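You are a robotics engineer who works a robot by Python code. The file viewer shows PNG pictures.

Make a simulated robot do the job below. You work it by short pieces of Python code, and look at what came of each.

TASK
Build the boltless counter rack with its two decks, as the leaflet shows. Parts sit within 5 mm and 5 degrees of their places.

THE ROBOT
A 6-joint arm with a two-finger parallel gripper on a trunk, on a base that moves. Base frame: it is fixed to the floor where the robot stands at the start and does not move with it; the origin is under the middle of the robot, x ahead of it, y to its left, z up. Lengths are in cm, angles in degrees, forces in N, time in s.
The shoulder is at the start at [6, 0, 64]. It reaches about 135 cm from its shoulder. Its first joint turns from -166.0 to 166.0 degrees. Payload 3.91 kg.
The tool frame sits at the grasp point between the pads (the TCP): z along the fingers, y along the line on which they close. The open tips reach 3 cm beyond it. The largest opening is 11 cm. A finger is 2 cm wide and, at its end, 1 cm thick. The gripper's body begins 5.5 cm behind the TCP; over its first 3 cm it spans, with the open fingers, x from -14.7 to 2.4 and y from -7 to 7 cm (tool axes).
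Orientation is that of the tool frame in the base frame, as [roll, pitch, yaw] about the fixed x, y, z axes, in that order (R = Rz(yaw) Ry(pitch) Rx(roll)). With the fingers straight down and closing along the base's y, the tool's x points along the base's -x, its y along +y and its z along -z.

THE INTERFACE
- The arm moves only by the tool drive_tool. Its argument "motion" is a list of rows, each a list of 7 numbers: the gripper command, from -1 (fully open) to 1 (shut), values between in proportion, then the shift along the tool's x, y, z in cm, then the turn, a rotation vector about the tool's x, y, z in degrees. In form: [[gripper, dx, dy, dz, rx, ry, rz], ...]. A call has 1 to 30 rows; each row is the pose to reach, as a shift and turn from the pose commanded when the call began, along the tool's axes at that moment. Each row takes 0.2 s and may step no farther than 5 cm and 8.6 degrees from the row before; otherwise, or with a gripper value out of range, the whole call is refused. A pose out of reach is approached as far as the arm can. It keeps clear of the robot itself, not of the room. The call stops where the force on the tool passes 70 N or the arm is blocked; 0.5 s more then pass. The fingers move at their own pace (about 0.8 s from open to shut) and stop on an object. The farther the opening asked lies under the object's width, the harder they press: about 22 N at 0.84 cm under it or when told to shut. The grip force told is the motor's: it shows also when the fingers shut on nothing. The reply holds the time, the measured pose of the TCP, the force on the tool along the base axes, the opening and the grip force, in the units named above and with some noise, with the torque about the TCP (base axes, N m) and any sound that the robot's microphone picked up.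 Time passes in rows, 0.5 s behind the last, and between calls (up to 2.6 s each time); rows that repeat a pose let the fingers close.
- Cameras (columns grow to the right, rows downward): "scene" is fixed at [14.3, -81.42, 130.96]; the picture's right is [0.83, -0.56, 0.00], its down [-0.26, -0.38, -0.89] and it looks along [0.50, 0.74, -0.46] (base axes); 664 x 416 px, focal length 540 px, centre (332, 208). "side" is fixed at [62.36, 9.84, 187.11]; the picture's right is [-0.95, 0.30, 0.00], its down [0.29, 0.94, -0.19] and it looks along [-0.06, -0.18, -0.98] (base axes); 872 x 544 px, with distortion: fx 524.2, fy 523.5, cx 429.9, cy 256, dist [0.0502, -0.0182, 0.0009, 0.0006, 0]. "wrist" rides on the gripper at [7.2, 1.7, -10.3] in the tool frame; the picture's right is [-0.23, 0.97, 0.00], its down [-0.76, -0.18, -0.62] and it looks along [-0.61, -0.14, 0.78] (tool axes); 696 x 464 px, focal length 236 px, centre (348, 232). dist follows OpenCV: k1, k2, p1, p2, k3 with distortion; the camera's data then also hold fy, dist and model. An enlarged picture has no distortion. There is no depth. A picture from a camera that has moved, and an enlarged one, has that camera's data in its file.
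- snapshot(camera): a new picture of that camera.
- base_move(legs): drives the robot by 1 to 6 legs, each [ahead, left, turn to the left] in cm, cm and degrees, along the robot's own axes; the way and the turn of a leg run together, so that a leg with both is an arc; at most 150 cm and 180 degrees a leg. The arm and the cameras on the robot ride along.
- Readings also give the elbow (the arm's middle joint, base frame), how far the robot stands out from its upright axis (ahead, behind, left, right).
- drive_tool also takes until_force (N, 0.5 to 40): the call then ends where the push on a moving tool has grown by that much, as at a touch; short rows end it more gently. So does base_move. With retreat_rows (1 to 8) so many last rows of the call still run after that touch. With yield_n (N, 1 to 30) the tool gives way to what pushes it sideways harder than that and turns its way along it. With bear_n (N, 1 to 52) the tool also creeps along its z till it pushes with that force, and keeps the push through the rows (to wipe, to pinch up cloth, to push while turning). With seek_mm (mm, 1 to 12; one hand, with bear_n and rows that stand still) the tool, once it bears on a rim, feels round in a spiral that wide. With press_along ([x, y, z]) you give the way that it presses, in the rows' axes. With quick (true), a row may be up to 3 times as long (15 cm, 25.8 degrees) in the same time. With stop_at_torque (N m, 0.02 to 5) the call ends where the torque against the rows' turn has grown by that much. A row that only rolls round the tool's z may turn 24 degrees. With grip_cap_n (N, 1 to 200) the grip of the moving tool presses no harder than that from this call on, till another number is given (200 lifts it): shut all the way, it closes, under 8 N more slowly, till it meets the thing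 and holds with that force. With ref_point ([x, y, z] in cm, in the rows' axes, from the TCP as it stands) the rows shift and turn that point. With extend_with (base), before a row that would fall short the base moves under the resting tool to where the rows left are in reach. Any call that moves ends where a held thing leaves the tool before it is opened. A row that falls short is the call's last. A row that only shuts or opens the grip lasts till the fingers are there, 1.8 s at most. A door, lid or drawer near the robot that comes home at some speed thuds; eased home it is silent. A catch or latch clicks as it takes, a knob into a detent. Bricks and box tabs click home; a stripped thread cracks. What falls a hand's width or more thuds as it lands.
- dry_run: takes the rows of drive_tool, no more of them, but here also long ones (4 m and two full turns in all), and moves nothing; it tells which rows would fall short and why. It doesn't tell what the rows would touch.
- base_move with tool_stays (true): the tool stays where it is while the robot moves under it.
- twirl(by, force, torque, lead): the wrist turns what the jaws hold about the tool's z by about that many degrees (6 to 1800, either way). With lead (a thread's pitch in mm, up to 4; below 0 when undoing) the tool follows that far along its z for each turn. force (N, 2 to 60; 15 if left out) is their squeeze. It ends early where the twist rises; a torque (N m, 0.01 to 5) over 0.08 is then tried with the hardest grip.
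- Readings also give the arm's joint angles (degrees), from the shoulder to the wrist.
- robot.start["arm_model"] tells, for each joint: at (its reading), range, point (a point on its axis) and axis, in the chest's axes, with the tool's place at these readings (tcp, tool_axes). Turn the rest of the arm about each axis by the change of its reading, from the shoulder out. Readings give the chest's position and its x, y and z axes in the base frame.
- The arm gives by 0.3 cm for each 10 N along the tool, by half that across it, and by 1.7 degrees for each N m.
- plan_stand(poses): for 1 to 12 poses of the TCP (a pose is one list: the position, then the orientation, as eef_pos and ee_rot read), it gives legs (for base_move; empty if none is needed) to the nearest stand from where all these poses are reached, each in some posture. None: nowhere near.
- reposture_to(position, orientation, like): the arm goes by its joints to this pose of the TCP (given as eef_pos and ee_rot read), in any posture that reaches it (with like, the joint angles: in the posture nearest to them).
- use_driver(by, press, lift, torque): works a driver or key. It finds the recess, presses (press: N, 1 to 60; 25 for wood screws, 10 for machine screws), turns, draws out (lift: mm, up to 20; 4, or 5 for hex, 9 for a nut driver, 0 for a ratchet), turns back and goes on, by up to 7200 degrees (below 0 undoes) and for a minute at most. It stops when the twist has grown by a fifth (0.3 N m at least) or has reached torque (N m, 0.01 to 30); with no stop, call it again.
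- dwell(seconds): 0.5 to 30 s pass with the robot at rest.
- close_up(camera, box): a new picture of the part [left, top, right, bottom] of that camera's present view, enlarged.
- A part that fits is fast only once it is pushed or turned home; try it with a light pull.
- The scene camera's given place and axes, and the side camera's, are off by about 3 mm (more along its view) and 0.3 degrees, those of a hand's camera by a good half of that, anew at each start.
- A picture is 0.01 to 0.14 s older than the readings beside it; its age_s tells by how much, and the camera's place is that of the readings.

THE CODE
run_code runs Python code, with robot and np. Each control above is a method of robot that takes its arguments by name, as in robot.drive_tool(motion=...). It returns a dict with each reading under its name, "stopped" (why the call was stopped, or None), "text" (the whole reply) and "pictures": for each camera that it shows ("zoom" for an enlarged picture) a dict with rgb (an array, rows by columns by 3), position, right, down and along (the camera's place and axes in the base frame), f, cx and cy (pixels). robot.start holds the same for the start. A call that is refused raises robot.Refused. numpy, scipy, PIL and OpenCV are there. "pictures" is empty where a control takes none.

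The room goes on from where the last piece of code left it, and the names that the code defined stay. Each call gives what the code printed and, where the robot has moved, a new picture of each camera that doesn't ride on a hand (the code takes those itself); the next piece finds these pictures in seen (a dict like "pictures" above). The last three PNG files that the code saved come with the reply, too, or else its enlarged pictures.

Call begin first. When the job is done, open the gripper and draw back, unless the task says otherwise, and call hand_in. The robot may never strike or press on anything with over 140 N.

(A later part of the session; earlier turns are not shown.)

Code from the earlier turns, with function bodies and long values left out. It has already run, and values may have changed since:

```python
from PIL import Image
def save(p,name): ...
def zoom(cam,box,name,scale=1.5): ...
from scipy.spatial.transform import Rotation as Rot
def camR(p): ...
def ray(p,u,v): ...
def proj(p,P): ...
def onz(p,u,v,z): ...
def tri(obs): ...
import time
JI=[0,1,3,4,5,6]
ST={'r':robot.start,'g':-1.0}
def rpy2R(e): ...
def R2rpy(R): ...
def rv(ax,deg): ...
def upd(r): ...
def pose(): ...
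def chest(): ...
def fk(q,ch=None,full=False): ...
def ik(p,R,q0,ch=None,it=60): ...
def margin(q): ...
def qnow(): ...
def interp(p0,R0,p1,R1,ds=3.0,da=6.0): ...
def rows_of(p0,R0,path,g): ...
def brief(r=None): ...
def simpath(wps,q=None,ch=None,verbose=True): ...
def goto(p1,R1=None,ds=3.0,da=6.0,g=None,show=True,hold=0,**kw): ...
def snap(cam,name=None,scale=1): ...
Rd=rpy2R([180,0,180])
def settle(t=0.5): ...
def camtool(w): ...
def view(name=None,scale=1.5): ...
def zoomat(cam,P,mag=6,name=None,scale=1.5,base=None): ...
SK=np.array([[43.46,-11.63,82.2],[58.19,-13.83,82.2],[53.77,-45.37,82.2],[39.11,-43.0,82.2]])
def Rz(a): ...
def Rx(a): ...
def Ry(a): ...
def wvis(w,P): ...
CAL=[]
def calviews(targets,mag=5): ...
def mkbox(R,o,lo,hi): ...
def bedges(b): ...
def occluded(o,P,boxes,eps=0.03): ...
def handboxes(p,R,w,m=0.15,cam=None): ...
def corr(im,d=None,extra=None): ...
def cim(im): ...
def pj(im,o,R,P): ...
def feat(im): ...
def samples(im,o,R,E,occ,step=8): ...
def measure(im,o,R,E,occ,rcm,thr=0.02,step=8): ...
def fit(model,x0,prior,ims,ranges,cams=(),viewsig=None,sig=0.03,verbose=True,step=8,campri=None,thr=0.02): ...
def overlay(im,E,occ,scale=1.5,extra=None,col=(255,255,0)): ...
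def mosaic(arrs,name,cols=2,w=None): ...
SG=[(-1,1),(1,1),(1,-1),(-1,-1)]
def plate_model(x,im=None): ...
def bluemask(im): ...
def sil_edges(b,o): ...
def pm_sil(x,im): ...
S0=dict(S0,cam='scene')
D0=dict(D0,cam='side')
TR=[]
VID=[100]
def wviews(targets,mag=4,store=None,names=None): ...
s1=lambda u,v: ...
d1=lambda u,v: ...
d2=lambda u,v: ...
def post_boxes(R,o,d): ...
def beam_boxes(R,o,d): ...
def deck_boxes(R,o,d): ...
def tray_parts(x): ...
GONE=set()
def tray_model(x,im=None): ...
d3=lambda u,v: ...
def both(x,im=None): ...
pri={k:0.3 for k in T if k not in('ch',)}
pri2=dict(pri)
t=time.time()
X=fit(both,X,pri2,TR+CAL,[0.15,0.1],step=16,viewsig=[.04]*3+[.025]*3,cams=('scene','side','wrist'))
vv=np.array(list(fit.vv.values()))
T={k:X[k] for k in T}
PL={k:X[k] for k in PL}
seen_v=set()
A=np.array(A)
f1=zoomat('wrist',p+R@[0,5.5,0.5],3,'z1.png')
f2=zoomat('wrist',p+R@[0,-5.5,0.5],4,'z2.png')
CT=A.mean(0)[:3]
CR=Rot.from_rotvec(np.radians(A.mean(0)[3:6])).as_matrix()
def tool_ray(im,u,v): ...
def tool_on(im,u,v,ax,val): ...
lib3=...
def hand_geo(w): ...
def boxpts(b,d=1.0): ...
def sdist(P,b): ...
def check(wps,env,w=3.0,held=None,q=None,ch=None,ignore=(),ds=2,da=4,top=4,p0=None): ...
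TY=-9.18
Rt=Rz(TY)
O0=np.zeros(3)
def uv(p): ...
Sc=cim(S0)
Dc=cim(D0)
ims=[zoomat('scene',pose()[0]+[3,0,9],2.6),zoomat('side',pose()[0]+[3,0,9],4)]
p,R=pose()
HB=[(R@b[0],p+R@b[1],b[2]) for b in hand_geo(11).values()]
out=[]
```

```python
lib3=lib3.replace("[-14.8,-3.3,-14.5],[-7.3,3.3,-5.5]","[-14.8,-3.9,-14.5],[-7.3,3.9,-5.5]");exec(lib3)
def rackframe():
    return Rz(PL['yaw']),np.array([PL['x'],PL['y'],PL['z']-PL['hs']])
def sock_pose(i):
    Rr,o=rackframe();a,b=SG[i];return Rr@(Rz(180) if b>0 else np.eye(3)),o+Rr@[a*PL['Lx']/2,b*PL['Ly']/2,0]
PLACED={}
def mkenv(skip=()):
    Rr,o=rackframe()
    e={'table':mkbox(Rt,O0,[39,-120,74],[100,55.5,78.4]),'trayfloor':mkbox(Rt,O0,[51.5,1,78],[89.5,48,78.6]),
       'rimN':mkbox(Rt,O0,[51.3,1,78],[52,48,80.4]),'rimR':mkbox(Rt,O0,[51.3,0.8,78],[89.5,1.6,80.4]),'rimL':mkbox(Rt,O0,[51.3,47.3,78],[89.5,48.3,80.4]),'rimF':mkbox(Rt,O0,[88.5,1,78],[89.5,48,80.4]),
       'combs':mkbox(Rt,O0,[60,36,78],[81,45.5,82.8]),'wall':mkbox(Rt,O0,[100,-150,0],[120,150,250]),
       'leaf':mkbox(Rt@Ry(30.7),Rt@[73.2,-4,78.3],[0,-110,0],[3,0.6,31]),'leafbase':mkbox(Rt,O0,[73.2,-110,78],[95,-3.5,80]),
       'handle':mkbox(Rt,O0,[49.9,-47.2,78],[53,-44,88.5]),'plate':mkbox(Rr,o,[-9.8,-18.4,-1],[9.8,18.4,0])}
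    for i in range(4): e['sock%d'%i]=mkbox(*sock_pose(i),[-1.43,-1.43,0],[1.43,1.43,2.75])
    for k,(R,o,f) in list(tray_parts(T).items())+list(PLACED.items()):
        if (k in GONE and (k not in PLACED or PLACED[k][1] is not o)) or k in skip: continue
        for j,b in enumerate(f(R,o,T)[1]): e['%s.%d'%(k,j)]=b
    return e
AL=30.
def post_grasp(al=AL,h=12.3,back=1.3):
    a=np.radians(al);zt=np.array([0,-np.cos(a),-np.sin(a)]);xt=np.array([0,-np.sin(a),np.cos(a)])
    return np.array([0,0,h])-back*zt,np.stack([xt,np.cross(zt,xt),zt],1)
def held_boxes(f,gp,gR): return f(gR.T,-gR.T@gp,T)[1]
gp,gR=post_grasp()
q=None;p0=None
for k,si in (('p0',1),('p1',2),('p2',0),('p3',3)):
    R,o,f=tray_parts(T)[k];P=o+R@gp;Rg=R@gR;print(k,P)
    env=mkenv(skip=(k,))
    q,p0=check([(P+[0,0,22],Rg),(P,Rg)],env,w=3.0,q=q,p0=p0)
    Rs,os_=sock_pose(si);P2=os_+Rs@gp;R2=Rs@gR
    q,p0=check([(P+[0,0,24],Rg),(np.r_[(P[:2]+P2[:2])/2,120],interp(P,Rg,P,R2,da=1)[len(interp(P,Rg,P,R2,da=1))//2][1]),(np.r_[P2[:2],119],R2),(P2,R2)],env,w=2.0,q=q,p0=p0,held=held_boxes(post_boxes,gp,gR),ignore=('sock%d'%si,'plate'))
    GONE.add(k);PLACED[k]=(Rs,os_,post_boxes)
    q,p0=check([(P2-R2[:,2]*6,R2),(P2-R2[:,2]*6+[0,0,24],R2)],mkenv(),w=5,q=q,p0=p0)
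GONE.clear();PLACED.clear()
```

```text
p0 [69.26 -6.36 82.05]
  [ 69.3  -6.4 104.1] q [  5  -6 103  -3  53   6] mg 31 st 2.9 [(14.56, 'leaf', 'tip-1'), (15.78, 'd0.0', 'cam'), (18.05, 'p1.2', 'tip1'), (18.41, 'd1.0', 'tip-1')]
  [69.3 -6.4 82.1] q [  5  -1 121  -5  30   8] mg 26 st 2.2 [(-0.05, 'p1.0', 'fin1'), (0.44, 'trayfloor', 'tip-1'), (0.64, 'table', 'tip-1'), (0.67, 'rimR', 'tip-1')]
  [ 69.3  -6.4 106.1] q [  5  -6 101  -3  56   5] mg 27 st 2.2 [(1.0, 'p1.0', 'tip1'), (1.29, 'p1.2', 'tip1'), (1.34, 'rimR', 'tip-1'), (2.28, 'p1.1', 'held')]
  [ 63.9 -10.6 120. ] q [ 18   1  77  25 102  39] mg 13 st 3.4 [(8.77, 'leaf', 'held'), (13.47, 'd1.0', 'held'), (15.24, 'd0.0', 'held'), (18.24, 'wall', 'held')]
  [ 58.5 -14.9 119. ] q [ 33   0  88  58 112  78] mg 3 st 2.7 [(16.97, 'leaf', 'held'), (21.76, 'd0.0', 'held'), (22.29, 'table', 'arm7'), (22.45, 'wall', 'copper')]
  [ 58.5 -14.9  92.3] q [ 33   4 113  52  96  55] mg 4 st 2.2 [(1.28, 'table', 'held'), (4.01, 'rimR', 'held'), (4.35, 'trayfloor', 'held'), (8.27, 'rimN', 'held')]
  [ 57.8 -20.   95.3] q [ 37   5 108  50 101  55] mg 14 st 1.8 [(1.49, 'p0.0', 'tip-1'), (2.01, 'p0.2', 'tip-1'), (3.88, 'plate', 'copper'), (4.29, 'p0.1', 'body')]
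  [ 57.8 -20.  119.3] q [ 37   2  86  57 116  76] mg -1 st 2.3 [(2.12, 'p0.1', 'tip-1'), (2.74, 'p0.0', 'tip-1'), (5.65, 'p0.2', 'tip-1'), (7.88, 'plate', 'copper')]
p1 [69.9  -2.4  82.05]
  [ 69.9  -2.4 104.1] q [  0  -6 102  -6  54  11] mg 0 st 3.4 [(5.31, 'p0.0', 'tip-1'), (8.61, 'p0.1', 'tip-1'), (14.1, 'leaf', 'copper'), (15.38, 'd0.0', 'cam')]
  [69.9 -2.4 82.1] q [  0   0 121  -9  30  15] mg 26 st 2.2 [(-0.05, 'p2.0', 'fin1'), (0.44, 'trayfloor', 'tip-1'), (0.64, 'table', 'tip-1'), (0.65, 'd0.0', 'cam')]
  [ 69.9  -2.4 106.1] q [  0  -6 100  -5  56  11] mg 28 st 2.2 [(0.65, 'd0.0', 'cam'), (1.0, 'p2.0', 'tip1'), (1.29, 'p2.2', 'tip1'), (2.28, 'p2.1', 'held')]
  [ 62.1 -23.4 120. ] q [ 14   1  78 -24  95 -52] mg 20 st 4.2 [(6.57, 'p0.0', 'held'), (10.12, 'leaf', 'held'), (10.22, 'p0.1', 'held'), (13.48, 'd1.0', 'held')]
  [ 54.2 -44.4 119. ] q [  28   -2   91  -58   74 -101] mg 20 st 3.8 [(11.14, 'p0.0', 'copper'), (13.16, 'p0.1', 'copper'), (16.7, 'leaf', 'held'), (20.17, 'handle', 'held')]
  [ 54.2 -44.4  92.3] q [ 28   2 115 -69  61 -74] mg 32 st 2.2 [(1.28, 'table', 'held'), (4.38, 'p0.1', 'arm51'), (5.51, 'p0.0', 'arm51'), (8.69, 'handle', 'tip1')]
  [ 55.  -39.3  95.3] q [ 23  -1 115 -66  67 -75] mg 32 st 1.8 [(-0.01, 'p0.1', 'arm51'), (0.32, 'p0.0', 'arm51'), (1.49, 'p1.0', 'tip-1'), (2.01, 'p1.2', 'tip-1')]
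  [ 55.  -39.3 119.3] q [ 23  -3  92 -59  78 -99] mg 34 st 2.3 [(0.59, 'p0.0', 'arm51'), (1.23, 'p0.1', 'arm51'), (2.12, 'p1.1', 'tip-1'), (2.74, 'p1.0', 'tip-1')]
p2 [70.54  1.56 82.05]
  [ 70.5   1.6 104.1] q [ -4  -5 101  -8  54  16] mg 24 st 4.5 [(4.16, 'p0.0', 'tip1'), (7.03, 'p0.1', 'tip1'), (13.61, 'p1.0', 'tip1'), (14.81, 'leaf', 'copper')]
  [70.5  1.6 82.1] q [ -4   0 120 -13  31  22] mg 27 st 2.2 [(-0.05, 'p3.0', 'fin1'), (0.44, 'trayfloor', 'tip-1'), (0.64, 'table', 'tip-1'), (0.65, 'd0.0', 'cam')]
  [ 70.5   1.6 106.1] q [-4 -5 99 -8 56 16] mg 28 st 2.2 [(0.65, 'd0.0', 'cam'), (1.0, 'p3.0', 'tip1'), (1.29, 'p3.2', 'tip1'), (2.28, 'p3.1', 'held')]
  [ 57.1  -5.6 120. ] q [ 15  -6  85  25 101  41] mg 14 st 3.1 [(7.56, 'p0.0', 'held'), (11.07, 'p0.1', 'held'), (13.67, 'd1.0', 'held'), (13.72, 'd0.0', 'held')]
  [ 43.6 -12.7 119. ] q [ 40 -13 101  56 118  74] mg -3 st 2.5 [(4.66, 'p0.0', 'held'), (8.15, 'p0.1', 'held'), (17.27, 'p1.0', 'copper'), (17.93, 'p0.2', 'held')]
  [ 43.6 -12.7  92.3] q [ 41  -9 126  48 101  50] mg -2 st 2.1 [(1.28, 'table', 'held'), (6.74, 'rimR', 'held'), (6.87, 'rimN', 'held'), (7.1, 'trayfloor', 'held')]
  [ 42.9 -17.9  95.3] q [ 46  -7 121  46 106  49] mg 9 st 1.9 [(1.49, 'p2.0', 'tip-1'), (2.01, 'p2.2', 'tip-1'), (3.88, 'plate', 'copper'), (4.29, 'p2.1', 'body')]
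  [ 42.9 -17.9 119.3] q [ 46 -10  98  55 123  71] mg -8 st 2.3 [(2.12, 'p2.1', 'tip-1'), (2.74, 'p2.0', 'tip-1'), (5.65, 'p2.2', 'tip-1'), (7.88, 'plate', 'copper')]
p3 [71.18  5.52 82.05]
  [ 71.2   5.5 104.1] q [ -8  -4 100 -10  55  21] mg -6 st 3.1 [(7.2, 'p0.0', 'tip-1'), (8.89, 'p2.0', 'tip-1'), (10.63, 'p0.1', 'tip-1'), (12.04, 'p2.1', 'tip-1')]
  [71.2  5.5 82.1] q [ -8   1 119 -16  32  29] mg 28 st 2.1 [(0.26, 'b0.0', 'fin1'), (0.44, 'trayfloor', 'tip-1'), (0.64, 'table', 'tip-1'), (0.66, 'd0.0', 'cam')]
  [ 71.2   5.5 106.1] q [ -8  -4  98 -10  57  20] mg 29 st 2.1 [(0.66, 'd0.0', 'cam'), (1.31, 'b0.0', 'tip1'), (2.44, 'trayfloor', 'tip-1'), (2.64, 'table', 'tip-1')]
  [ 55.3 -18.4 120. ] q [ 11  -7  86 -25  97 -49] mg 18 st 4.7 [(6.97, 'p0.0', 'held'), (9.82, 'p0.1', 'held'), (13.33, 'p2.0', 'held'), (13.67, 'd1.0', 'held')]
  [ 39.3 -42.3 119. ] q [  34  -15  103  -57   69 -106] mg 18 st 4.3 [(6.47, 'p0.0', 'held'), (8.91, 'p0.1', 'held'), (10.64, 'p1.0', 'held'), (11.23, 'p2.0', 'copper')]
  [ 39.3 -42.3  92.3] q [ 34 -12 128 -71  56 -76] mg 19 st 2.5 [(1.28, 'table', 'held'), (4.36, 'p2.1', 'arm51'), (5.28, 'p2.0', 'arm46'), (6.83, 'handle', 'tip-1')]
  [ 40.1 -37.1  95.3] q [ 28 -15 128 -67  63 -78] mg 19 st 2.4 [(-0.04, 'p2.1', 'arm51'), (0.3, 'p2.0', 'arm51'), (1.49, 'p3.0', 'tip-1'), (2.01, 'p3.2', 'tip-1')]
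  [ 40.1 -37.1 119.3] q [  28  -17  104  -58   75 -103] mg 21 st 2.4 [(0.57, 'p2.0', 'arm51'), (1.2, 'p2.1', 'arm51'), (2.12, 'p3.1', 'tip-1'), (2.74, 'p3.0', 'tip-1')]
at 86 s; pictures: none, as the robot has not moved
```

```python
lib4=r'''
def gw(w): return 1-2*w/11.0
def est(dw=True):
    if dw: settle()
    w=dict(snap('wrist'),cam='wrist');o,Rc=corr(w);Rr=Rc@CR.T;pc=o-Rr@CT
    r=ST['r'];pe,Re=np.array(r['eef_pos'],float),rpy2R(r['ee_rot'])
    p=0.85*pc+0.15*pe;R=Rr@Rot.from_rotvec(0.1*Rot.from_matrix(Rr.T@Re).as_rotvec()).as_matrix()
    ST['est']=(id(r),p,R);ST['wimg']=w;return p,R
def pose():
    r=ST['r']
    if ST.get('est') and ST['est'][0]==id(r) and ST.get('keep') is r: return ST['est'][1].copy(),ST['est'][2].copy()
    return np.array(r['eef_pos'],float),rpy2R(r['ee_rot'])
_est=est
def est(dw=True):
    o=_est(dw);ST['keep']=ST['r'];return o
def perr(p1,R1):
    p,R=pose();return np.array(p1)-p,np.degrees(Rot.from_matrix(R1@R.T).as_rotvec())
def fine(p1,R1,n=3,tol=0.04,tola=0.12,show=True,**kw):
    for i in range(n+1):
        est();e,a=perr(p1,R1)
        if show: print('   err',e,a)
        if (np.abs(e).max()<tol and np.abs(a).max()<tola) or i==n: break
        r=goto(p1,R1,show=False,ds=1.5,**kw)
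        if r['stopped']: return r
    return ST['r']
def grip(w=None,n=4,show=True,**kw):
    ST['g']=1.0 if w is None else gw(w)
    r=upd(robot.drive_tool(motion=[[ST['g'],0,0,0,0,0,0]]*n,**kw))
    if show: brief(r)
    return r
def rel(dp,dr=(0,0,0),about=None,ds=1.0,da=3.0,hold=0,show=True,**kw):
    p,R=pose();dR=Rot.from_rotvec(np.radians(np.array(dr,float))).as_matrix();c=p if about is None else np.array(about,float)
    n=int(max(1,np.ceil(np.linalg.norm(dp)/ds),np.ceil(np.linalg.norm(dr)/da)));path=[]
    for k in range(1,n+1):
        Rk=Rot.from_rotvec(np.radians(np.array(dr,float))*k/n).as_matrix();path.append((c+Rk@(p-c)+np.array(dp,float)*k/n,Rk@R))
    r=upd(robot.drive_tool(motion=rows_of(p,R,path+[path[-1]]*hold,ST['g']),**kw))
    if show or r['stopped']: brief(r)
    return r
def force(t=1.0):
    r=settle(t);return np.array(r['mean force'],float)
def moment(n=6):
    rs=[settle() for i in range(n)];return np.mean([r['mean force'] for r in rs],0),np.mean([r['moment'] for r in rs],0)
'''
open('lib4.py','w').write(lib4);exec(lib4)
goto([50,-12,104],Rt@Rd,show=False)
r=upd(robot.base_move(legs=[[-2.4,-15,0]]));brief(r);print(r['robot x, y, heading'])
def selfcheck(targets,model=None,x=None):
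    ims=wviews(targets,4)
    fit(model or both,x or X,{},ims,[0.4,0.2,0.1],viewsig=[.5,.5,.5,.03,.03,.03],verbose=False)
    d=list(fit.vv.values())[0];R=camR(ims[0]);print('cam offset (world)',R@d[:3],R@d[3:],'med',np.median(np.abs(np.concatenate(fit.res))).round(3))
selfcheck(SK-[0,0,1]);print(est())
```

```text
pos [47.65, -27.17, 103.89] rot [-180.0, 0.2, 170.8] F [-0.8, 0.3, -0.1] M [-0.01, -0.03, -0.01] w 11.01 gf 0.1 q [15.4, -13.6, 0.0, 106.5, 0.0, 86.9, -6.2] stop None
[-2.47, -15.0, 0.1]
cam offset (world) [ 0.05 -0.04 -0.03] [ 0.01 -0.01 -0.06] med 0.011
(array([ 47.69, -27.22, 103.94]), array([[-0.99,  0.16,  0.  ],
       [ 0.16,  0.99, -0.  ],
       [-0.  , -0.  , -1.  ]]))
at 90 s; pictures: scene, side, 220_zoom.png, 221_zoom.png, 222_zoom.png
```

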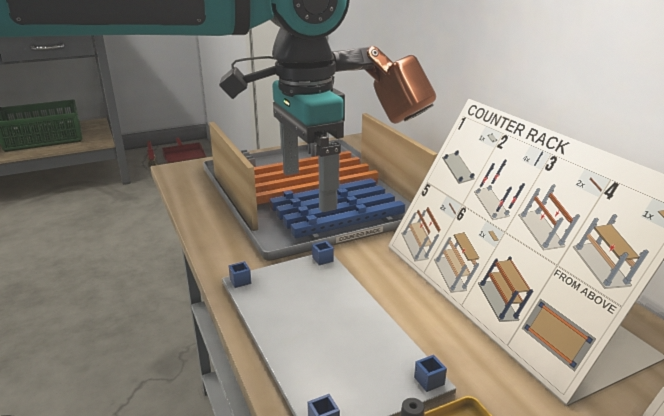

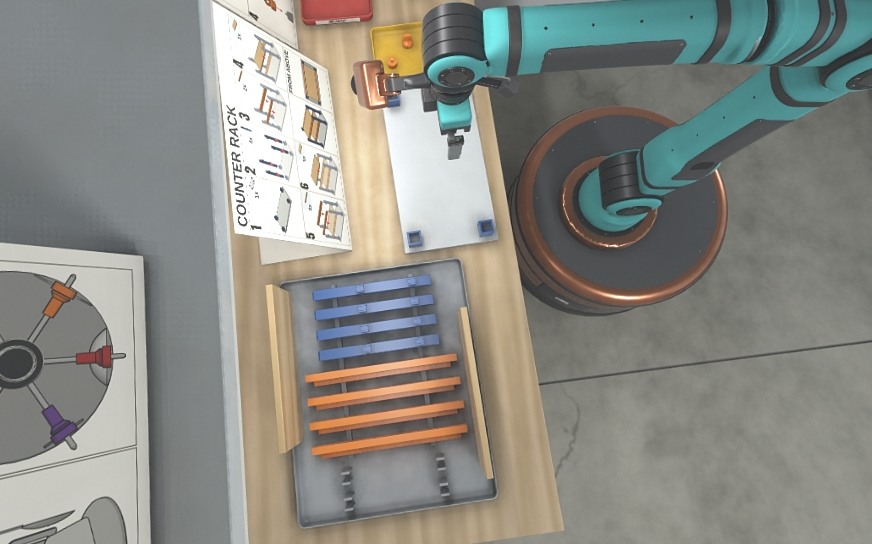

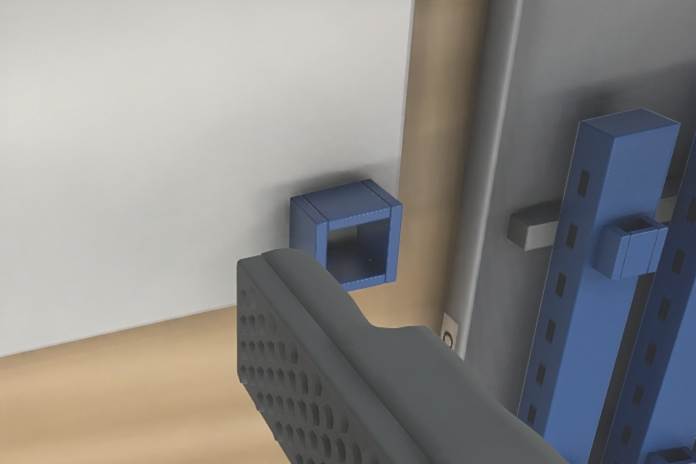

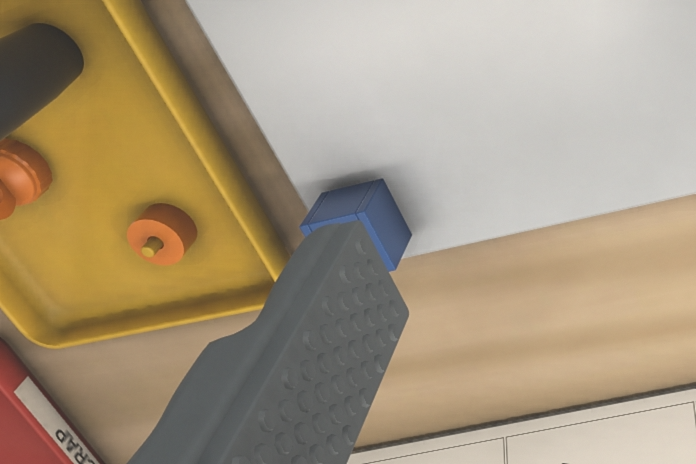

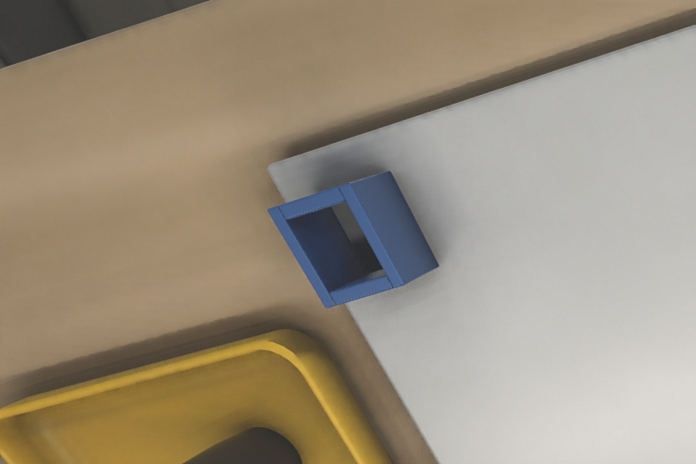

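```python
gp,gR=post_grasp(h=11.7,back=1.6)
k='p0';R,o,f=tray_parts(T)[k];P=o+R@gp;Rg=R@gR
check([(P+[0,0,20],Rg),(P+[0,0,5],Rg),(P,Rg)],mkenv(skip=(k,)),w=2.7)
goto(P+[0,0,20],Rg,g=gw(2.7));est()
goto(P+[0,0,4.6],Rg)
fine(P+[0,0,4.6],Rg)
z=zoomat('scene',P+[0,0,2],5,'z1.png');w=snap('wrist','w.png',1.5)
```

```text
[ 69.7  -6.4 102.3] q [-11  -2 101 -12  54  24] mg 30 st 2.2 [(13.46, 'leaf', 'tip-1'), (14.23, 'd0.0', 'cam'), (16.29, 'p1.2', 'tip1'), (17.0, 'p2.2', 'tip1')]
  [69.7 -6.4 87.3] q [-10   1 114 -16  38  30] mg 33 st 1.9 [(1.95, 'p1.2', 'tip1'), (2.45, 'p1.0', 'tip1'), (3.98, 'rimR', 'tip-1'), (4.15, 'd0.0', 'cam')]
  [69.7 -6.4 82.3] q [-10   2 117 -18  33  32] mg 30 st 1.7 [(0.1, 'p1.0', 'fin1'), (0.7, 'trayfloor', 'tip-1'), (0.82, 'rimR', 'tip-1'), (0.9, 'table', 'tip-1')]
pos [69.62, -6.55, 102.38] rot [-179.9, 29.9, 170.5] F [0.5, 0.6, -0.4] M [0.01, 0.0, -0.02] w 2.74 gf 0.1 q [-10.5, -2.7, 0.0, 100.8, -12.3, 54.1, 24.8] stop None
    joints allow a turn about the tool's z of: [140.0, -190.0]
pos [69.71, -6.51, 86.98] rot [179.6, 30.1, 170.6] F [0.6, -0.3, 0.8] M [0.01, -0.01, -0.01] w 2.74 gf 0.1 q [-10.4, 0.1, 0.0, 114.2, -15.4, 37.9, 29.5] stop None
    joints allow a turn about the tool's z of: [140.0, -200.0]
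   err [ 0.07 -0.03 -0.14] [-0.23  0.05 -0.05]
   err [-0.06  0.11  0.12] [-0.21  0.03 -0.1 ]
   err [-0.05 -0.05 -0.05] [ 0.49  0.15 -0.11]
   err [ 0.06 -0.1   0.01] [-0.25 -0.07 -0.04]
at 100 s; pictures: scene, side, z1.png, w.png
```

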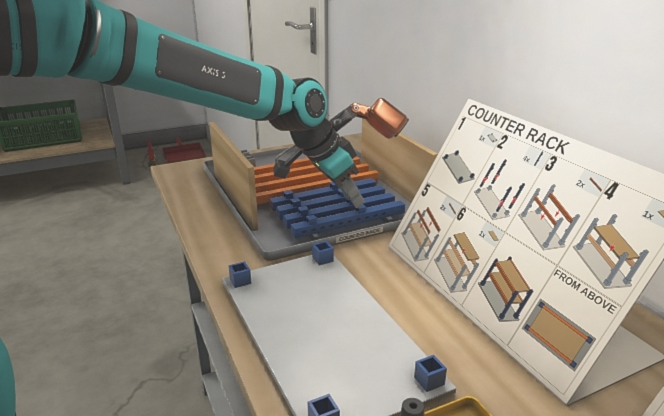

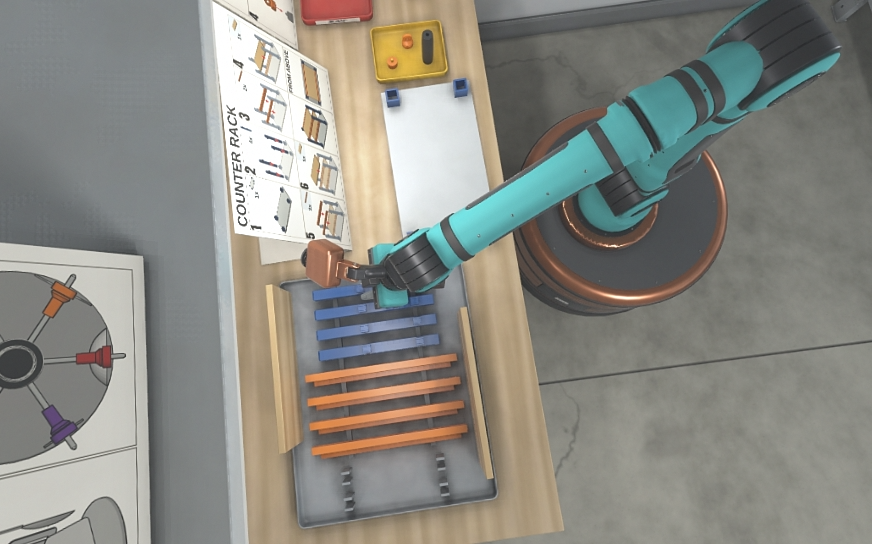

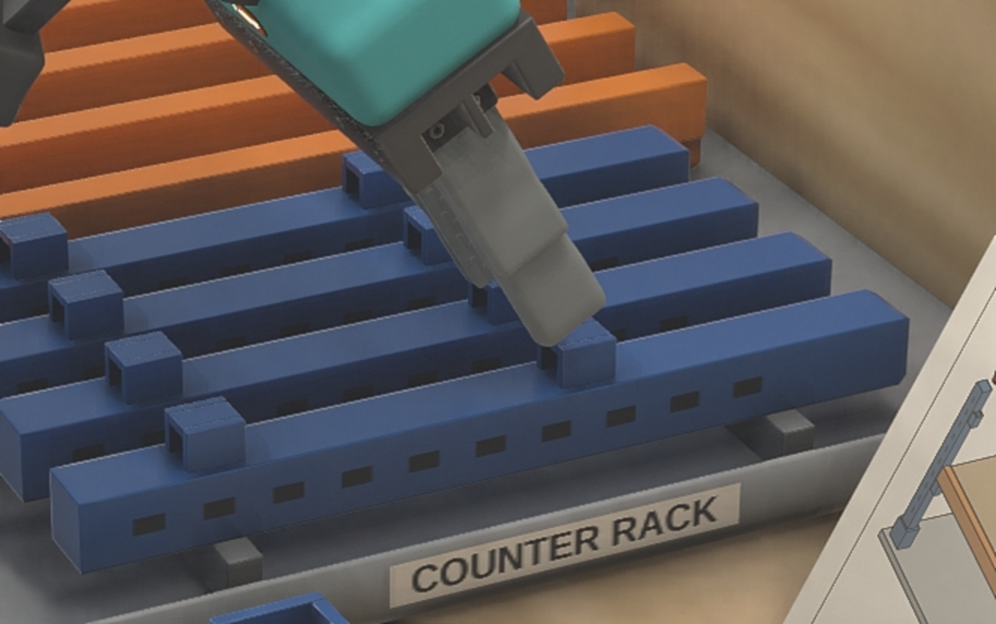

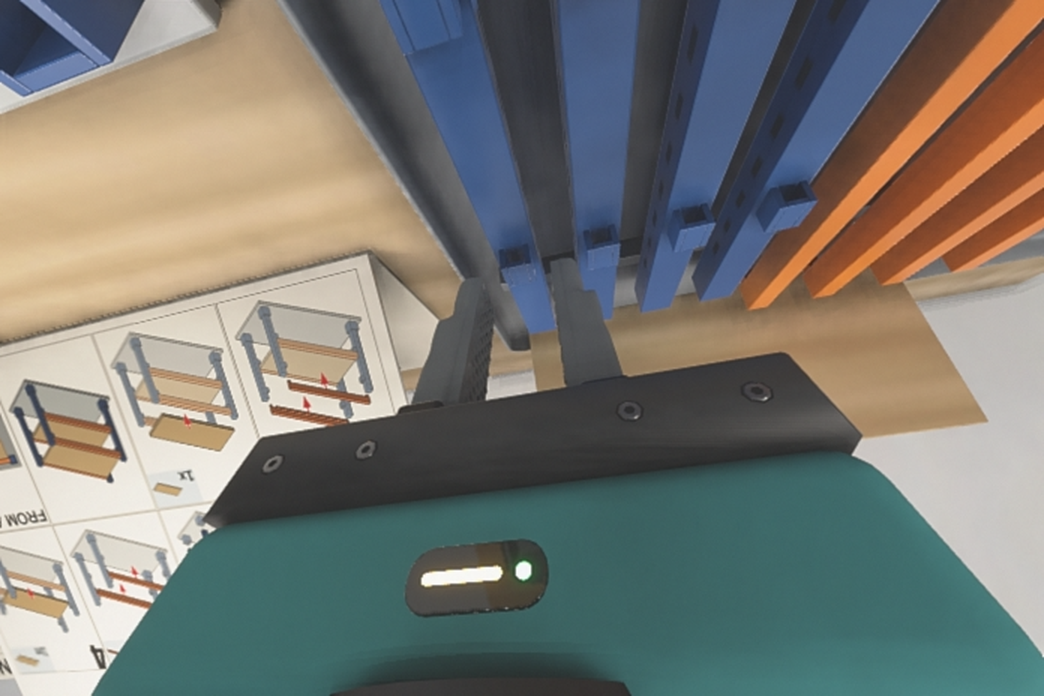

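```python
def vis_pose(targets,model,x,mag=3,rng=(0.3,0.15,0.08)):
    p,R=est(); w=ST['wimg'];ims=[]
    for Pt in targets:
        z=zoomat('wrist',Pt,mag,base=w);z['vid']=0;ims.append(z)
    fit(model,x,{},ims,rng,viewsig=[.3,.3,.3,.05,.05,.05],verbose=False,step=12)
    o,Rc=corr(ims[0],None,list(fit.vv.values())[0]);Rr=Rc@CR.T;return o-Rr@CT,Rr
tg=[[62,-2,82],[73,-2,82],[66,6,82]]
def rep(tag):
    pv,Rv=vis_pose(tg,tray_model,T);p,R=pose();r=ST['r']
    print(tag,'vis',pv-P,np.degrees(Rot.from_matrix(Rv@Rg.T).as_rotvec()),'est',p-P,np.degrees(Rot.from_matrix(R@Rg.T).as_rotvec()),'q',r['joint angles'])
rep('start')
for i in range(3): rel([0,0,0],show=False);rep('zero')
for i in range(4): rel([0,0.05,0],show=False);rep('+y.05')
for i in range(4): rel([0,-0.05,0],show=False);rep('-y.05')
for i in range(2): rel([0,0,0.5],show=False,hold=3);rep('+z.5')
for i in range(2): rel([0,0,-0.5],show=False,hold=3);rep('-z.5')
snap('wrist','w.png');
```

```text
start vis [0.05 0.09 4.64] [ 0.29 -0.02  0.14] est [-0.06  0.1   4.59] [0.24 0.06 0.05] q [-10.5, 0.1, 0.0, 114.2, -15.4, 38.0, 29.5]
zero vis [0.05 0.09 4.64] [ 0.29 -0.03  0.14] est [-0.06  0.1   4.59] [0.24 0.06 0.05] q [-10.5, 0.1, 0.0, 114.2, -15.4, 38.0, 29.5]
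zero vis [0.06 0.09 4.64] [ 0.28 -0.03  0.14] est [-0.06  0.1   4.59] [0.24 0.06 0.05] q [-10.5, 0.1, 0.0, 114.2, -15.4, 38.0, 29.5]
zero vis [0.06 0.09 4.64] [ 0.29 -0.02  0.14] est [-0.06  0.1   4.59] [0.24 0.06 0.05] q [-10.5, 0.1, 0.0, 114.2, -15.4, 38.0, 29.5]
+y.05 vis [0.07 0.15 4.6 ] [ 0.29 -0.02  0.15] est [-0.03  0.16  4.54] [0.24 0.06 0.06] q [-10.5, 0.2, 0.0, 114.2, -15.5, 38.0, 29.6]
+y.05 vis [0.11 0.21 4.55] [0.28 0.02 0.21] est [0.03 0.29 4.49] [0.22 0.1  0.21] q [-10.6, 0.2, 0.0, 114.2, -15.5, 38.0, 29.7]
+y.05 vis [0.11 0.21 4.55] [0.28 0.03 0.2 ] est [0.03 0.29 4.49] [0.22 0.1  0.2 ] q [-10.6, 0.2, 0.0, 114.2, -15.5, 38.0, 29.7]
+y.05 vis [0.1  0.3  4.53] [ 0.26 -0.02  0.15] est [0.03 0.19 4.46] [0.21 0.04 0.09] q [-10.7, 0.2, 0.0, 114.2, -15.6, 38.0, 29.8]
-y.05 vis [0.13 0.24 4.59] [ 0.31 -0.02  0.15] est [0.03 0.08 4.56] [0.28 0.03 0.09] q [-10.6, 0.2, 0.0, 114.1, -15.5, 38.0, 29.7]
-y.05 vis [0.13 0.24 4.59] [ 0.3  -0.02  0.16] est [0.03 0.08 4.56] [0.27 0.03 0.1 ] q [-10.6, 0.2, 0.0, 114.1, -15.5, 38.0, 29.7]
-y.05 vis [0.1  0.11 4.57] [ 0.22 -0.04  0.15] est [ 0.05 -0.05  4.58] [0.14 0.04 0.13] q [-10.5, 0.2, 0.0, 114.2, -15.5, 38.0, 29.5]
-y.05 vis [0.1  0.11 4.57] [ 0.21 -0.04  0.15] est [ 0.05 -0.04  4.58] [0.13 0.04 0.13] q [-10.5, 0.2, 0.0, 114.2, -15.5, 38.0, 29.5]
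+z.5 vis [0.13 0.05 5.04] [ 0.27 -0.04  0.12] est [ 0.01 -0.11  5.06] [0.2  0.04 0.04] q [-10.4, 0.1, 0.0, 113.8, -15.2, 38.4, 29.2]
+z.5 vis [ 0.16 -0.    5.51] [ 0.28 -0.04  0.12] est [ 0.03 -0.08  5.62] [0.23 0.01 0.05] q [-10.4, -0.1, 0.0, 113.4, -15.0, 38.9, 28.9]
-z.5 vis [0.12 0.05 5.07] [ 0.28 -0.    0.17] est [-0.05  0.01  5.05] [0.25 0.06 0.14] q [-10.4, 0.0, 0.0, 113.8, -15.2, 38.5, 29.2]
-z.5 vis [0.09 0.1  4.54] [0.31 0.01 0.18] est [-0.05  0.07  4.6 ] [0.26 0.09 0.16] q [-10.5, 0.2, 0.0, 114.2, -15.5, 37.9, 29.6]
at 115 s; pictures: scene, side, w.png
```

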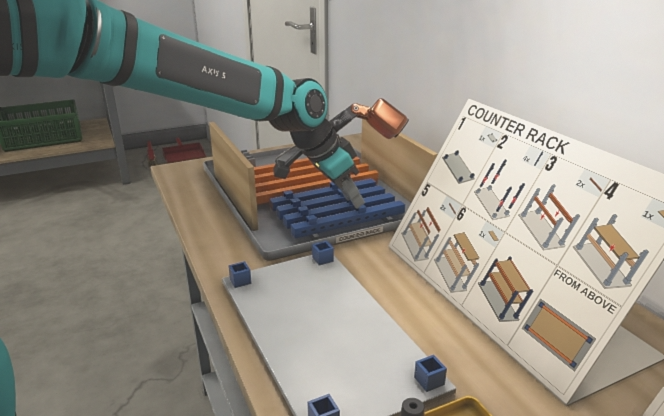

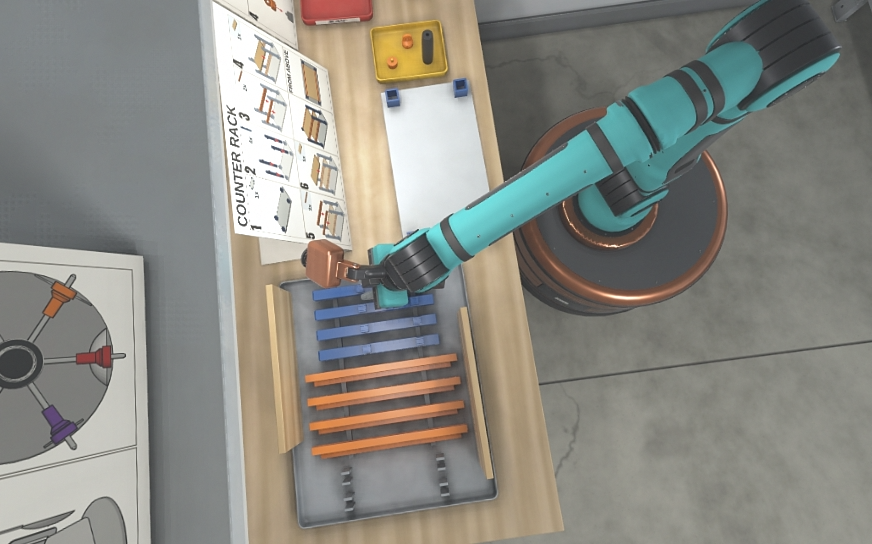

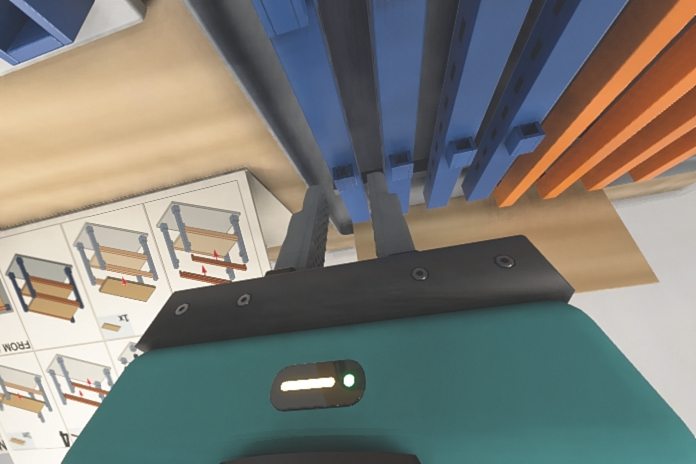

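```python
est();F0,M0=moment(4);print(F0,M0)
r=goto(P,Rg,ds=0.6,until_force=6)
rep('at grasp')
if not r['stopped']:
    grip(None,5)
    rep('gripped')
    r=rel([0,0,4],ds=0.7)
    F1,M1=moment(6);print('load',F1-F0,M1-M0)
z=zoomat('scene',P+[0,0,2],4,'z1.png');w=snap('wrist','w.png',1.5)
```

```text
[-0.01  0.1   0.04] [ 0.   -0.   -0.01]
pos [69.67, -6.4, 82.31] rot [179.8, 30.0, 170.2] F [-0.3, 0.4, -0.1] M [-0.01, 0.02, -0.03] w 2.74 gf 0.0 q [-10.5, 1.9, 0.0, 117.2, -17.8, 33.6, 32.7] stop None
    joints allow a turn about the tool's z of: [140.0, -200.0]
at grasp vis [0.15 0.1  0.13] [ 0.2   0.1  -0.41] est [0.04 0.03 0.21] [ 0.17  0.11 -0.44] q [-10.6, 1.9, 0.0, 117.2, -17.7, 33.6, 32.7]
pos [69.5, -6.52, 82.6] rot [179.8, 30.0, 170.3] F [1.1, -1.0, 1.3] M [-0.05, -0.17, 0.04] w 1.97 gf 21.5 q [-10.5, 1.9, 0.0, 117.2, -17.8, 33.6, 32.7] stop None
    mean force: [-0.04, 0.47, 0.73] | joints allow a turn about the tool's z of: [140.0, -200.0]
gripped vis [0.16 0.03 0.14] [ 0.12  0.08 -0.39] est [ 0.03 -0.03  0.26] [ 0.11  0.08 -0.43] q [-10.5, 1.9, 0.0, 117.2, -17.8, 33.6, 32.7]
pos [69.51, -6.35, 86.28] rot [179.8, 29.9, 170.3] F [-0.7, 0.0, -0.7] M [0.0, -0.03, 0.03] w 1.97 gf 21.5 q [-10.5, 0.4, 0.0, 114.5, -16.0, 37.8, 30.5] stop None
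    joints allow a turn about the tool's z of: [140.0, -200.0]
load [-0.1  -0.18 -1.39] [-0.02 -0.    0.  ]
at 127 s; pictures: scene, side, z1.png, w.png
```

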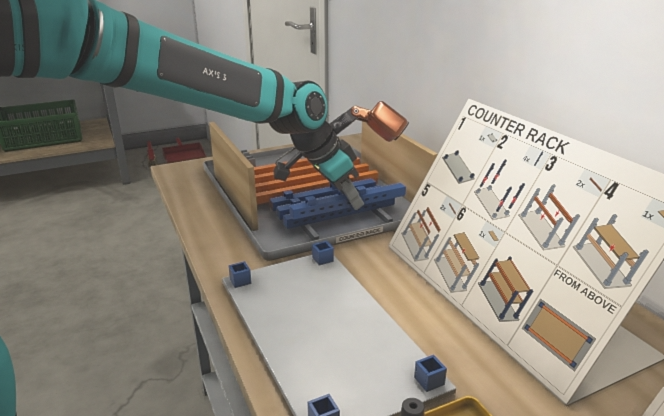

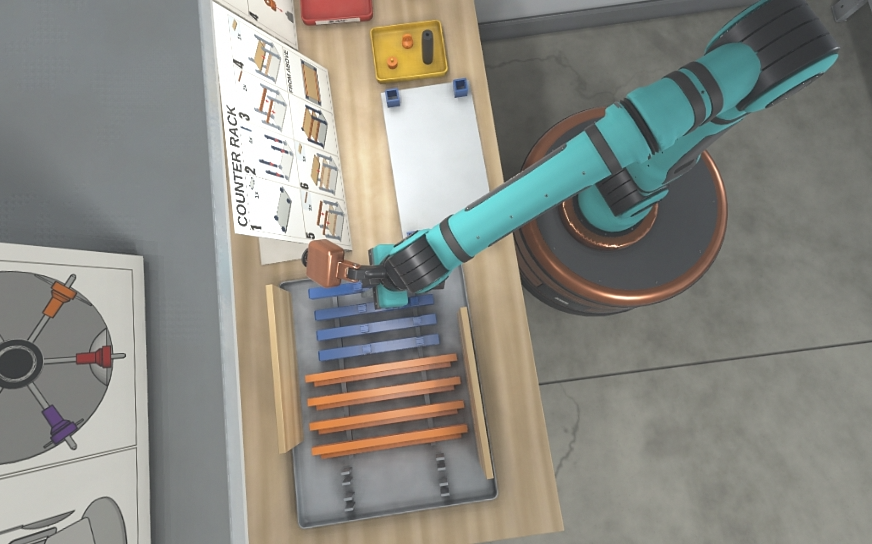

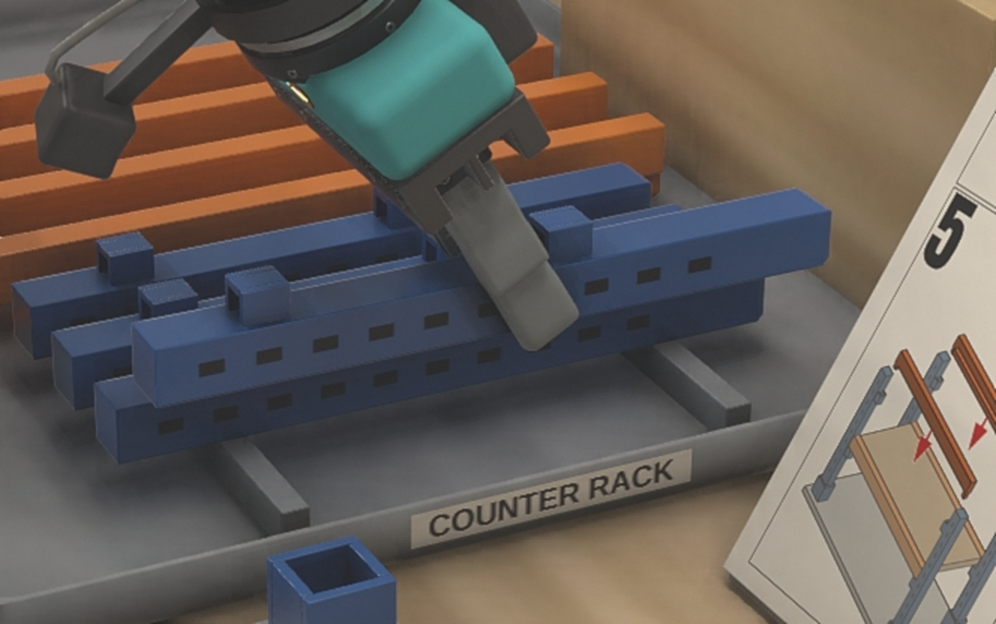

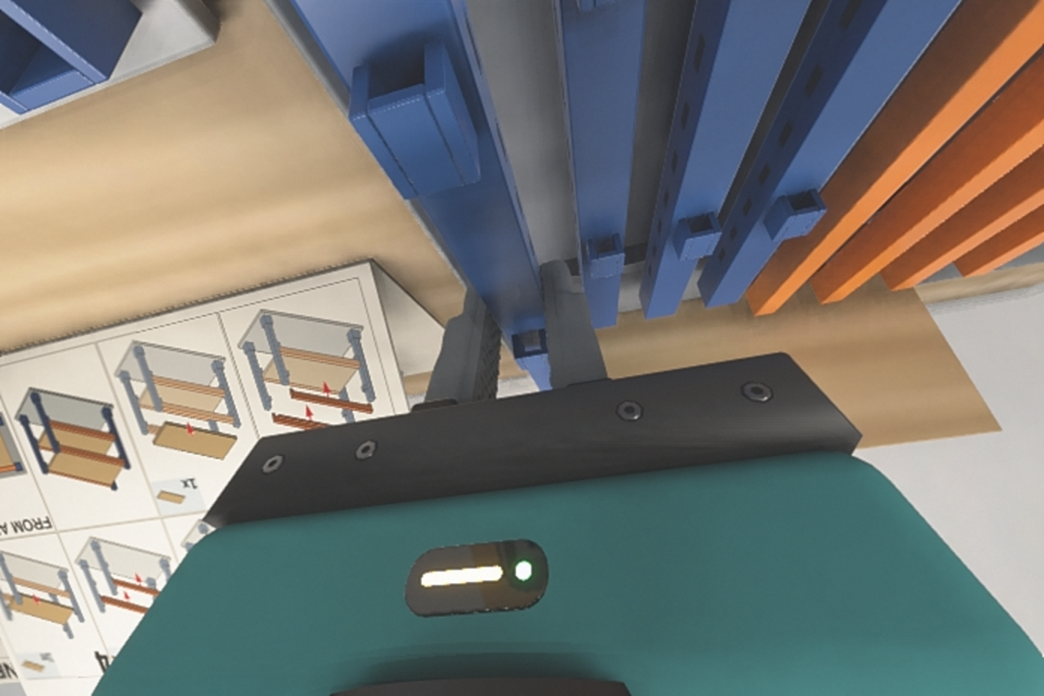

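```python
lib5=r'''
def armboxes(q,ch=None):
    pts,axs=fk(q,ch,True)[2:];B=[]
    for a,b,r in((pts[1],pts[2],9),(pts[2],(pts[2]+pts[4])/2,8),((pts[2]+pts[4])/2,pts[4],5.8)):
        z=(b-a);L=np.linalg.norm(z);z/=L;x=np.cross(z,[0,0,1.]);x/=np.linalg.norm(x);R=np.stack([x,np.cross(z,x),z],1)
        B.append(mkbox(R,a,[-r,-r,-3],[r,r,L+4]))
    return B
def shots(spec):
    """spec: list of (cam,P,mag)"""
    est();w=ST['wimg'];VID[0]+=1;out=[];arm=armboxes(qnow())
    for cam,Pt,mag in spec:
        if cam=='wrist' and ((np.array(Pt)-w['position'])@camR(w))[2]<1: continue
        z=zoomat(cam,Pt,mag,base=w if cam=='wrist' else None);z['vid']=VID[0] if cam=='wrist' else -1
        if cam!='wrist': z['occ']=arm
        out.append(z)
    return out
def static_geo(skip=()):
    E,O=plate_model(PL);E=[E];O=list(O)
    for k,(R,o,f) in tray_parts(T).items():
        if k in GONE: continue
        e,b=f(R,o,T);E.append(e);O+=b
    for k,(R,o,f) in PLACED.items():
        if k in skip: continue
        e,b=f(R,o,T);E.append(e);O+=b
    return np.concatenate(E),O
def fitparts(parts,ims,rng=(0.5,0.3,0.15,0.08),pri=(0.5,2.0),verbose=True,name=None,vs=(.08,.08,.08,.04,.04,.04),cen=None,show=None,step=8,thr=0.02):
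    """parts: dict name->(R,o,f[,centre in part frame]); returns refined dict"""
    E0,O0_=static_geo(skip=parts.keys());x={};pr={}
    for k in parts:
        pk=pri[k] if isinstance(pri,dict) else pri
        for j in range(6): x['%s_%d'%(k,j)]=0.;pr['%s_%d'%(k,j)]=pk[j] if len(pk)==6 else pk[j//3]
    def poses(x):
        out={}
        for k,v in parts.items():
            R,o,f=v[:3];c=o+R@np.array(v[3] if len(v)>3 else [0,0,0.]);d=np.array([x['%s_%d'%(k,j)] for j in range(6)])
            dR=Rot.from_rotvec(np.radians(Rt@d[3:])).as_matrix();out[k]=(dR@R,c+dR@(o-c)+Rt@d[:3],f)
        return out
    def model(x,im):
        E=[E0];O=list(O0_)
        for R,o,f in poses(x).values():
            e,b=f(R,o,T);E.append(e);O+=b
        return np.concatenate(E),O
    hasw=any(im['cam']=='wrist' for im in ims)
    x=fit(model,x,pr,ims,rng,viewsig=list(vs) if hasw else None,verbose=False,step=step,thr=thr)
    if verbose:
        print('  fit med',np.median(np.abs(np.concatenate(fit.res))).round(3),[len(r) for r in fit.res])
        for k in parts: print('   ',k,'shift',np.array([x['%s_%d'%(k,j)] for j in range(6)]),'sd',np.array([fit.sd['%s_%d'%(k,j)] for j in range(6)]))
    if name:
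        E,O=model(x,None);sel=[ims[i] for i in show] if show else ims
        mosaic([overlay(im,E,O,1,fit.vv.get((im['cam'],im['vid']))) for im in sel],name,2,664)
    return poses(x)
def dev(R,o,Rs,os_):
    Rr=Rz(PL['yaw']);return Rr.T@(o-os_),np.degrees(Rr.T@Rot.from_matrix(R@Rs.T).as_rotvec())
def mid(Ra,Rb,t=0.5): return Ra@Rot.from_rotvec(t*Rot.from_matrix(Ra.T@Rb).as_rotvec()).as_matrix()
def route(wps,**kw):
    for p,R in wps:
        r=goto(p,R,show=False,**kw)
        if r['stopped']: return r
    brief(r);return r
'''
open('lib5.py','w').write(lib5);exec(lib5)
GONE.add('p0');si=1
Rs,os_=sock_pose(si);P2=os_+Rs@gp;R2=Rs@gR
wps=[(P+[0,0,24],Rg),(np.r_[(P[:2]+P2[:2])/2+[-3,0],112],mid(Rg,R2)),(np.r_[P2[:2],110],R2),(P2+[0,0,5.7],R2)]
check(wps,mkenv(),w=2,held=held_boxes(post_boxes,gp,gR))
```

```text
[ 69.7  -6.4 106.3] q [-11  -3  97 -12  58  24] mg 34 st 1.9 [(2.75, 'p1.2', 'tip1'), (3.32, 'p1.0', 'tip1'), (3.44, 'p1.1', 'held'), (4.22, 'd0.0', 'cam')]
  [ 61.1 -10.8 112. ] q [ 4 -4 91 24 88 48] mg 27 st 2.5 [(8.64, 'leaf', 'held'), (13.13, 'd1.0', 'held'), (14.78, 'd0.0', 'held'), (18.48, 'wall', 'held')]
  [ 58.5 -15.1 110. ] q [ 19  -4 102  59  95  78] mg 20 st 2.4 [(15.38, 'leaf', 'held'), (15.67, 'sock1', 'held'), (17.33, 'd0.0', 'held'), (17.86, 'rimR', 'held')]
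  [ 58.5 -15.1  97.6] q [ 19  -2 113  59  88  67] mg 21 st 1.7 [(3.25, 'sock1', 'held'), (6.0, 'plate', 'held'), (6.39, 'rimR', 'held'), (6.98, 'table', 'held')]
at 127 s; pictures: none, as the robot has not moved
```

```python
route(wps,ds=2,da=5)
def look_post(k,si,guess=None,name='m.png',rng=(0.5,0.3,0.15,0.08)):
    p,R=est();Rs,os_=sock_pose(si)
    if guess is None: Rp=R@HR.T;op=p-Rp@HP_
    else: Rp,op=guess
    ims=shots([('scene',os_+[0,0,4],6),('scene',op+Rp@[0,0,18],4),('side',os_+[0,0,4],10),('side',op+Rp@[0,0,22],8),('wrist',op+Rp@[0,1,19],2),('wrist',op+Rp@[0,1,8],4)])
    Rp,op,_=fitparts({k:(Rp,op,post_boxes,[0,0,8])},ims,rng=rng,name=name,show=[i for i in range(len(ims)) if i<4 or i==5])[k]
    print('  foot dev',*dev(Rp,op,Rs,os_));return Rp,op
HP_,HR=gp.copy(),gR.copy()
Rp,op=look_post('p0',1)
```

```text
pos [58.39, -15.2, 97.69] rot [180.0, -59.9, 81.9] F [0.6, -0.6, -1.5] M [-0.01, -0.04, 0.01] w 1.97 gf 21.7 q [18.7, -2.5, 0.0, 113.6, 58.5, 88.1, 66.5] stop None
    joints allow a turn about the tool's z of: [100.0, -230.0]
  fit med 0.014 [295, 0, 203, 151, 1046, 98]
    p0 shift [-0.02  0.23  0.01 -0.08  0.03  0.14] sd [0.01 0.02 0.03 0.1  0.04 0.29]
  foot dev [-0.1   0.4   5.83] [-0.02 -0.02  0.29]
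at 140 s; pictures: scene, side, m.png
```

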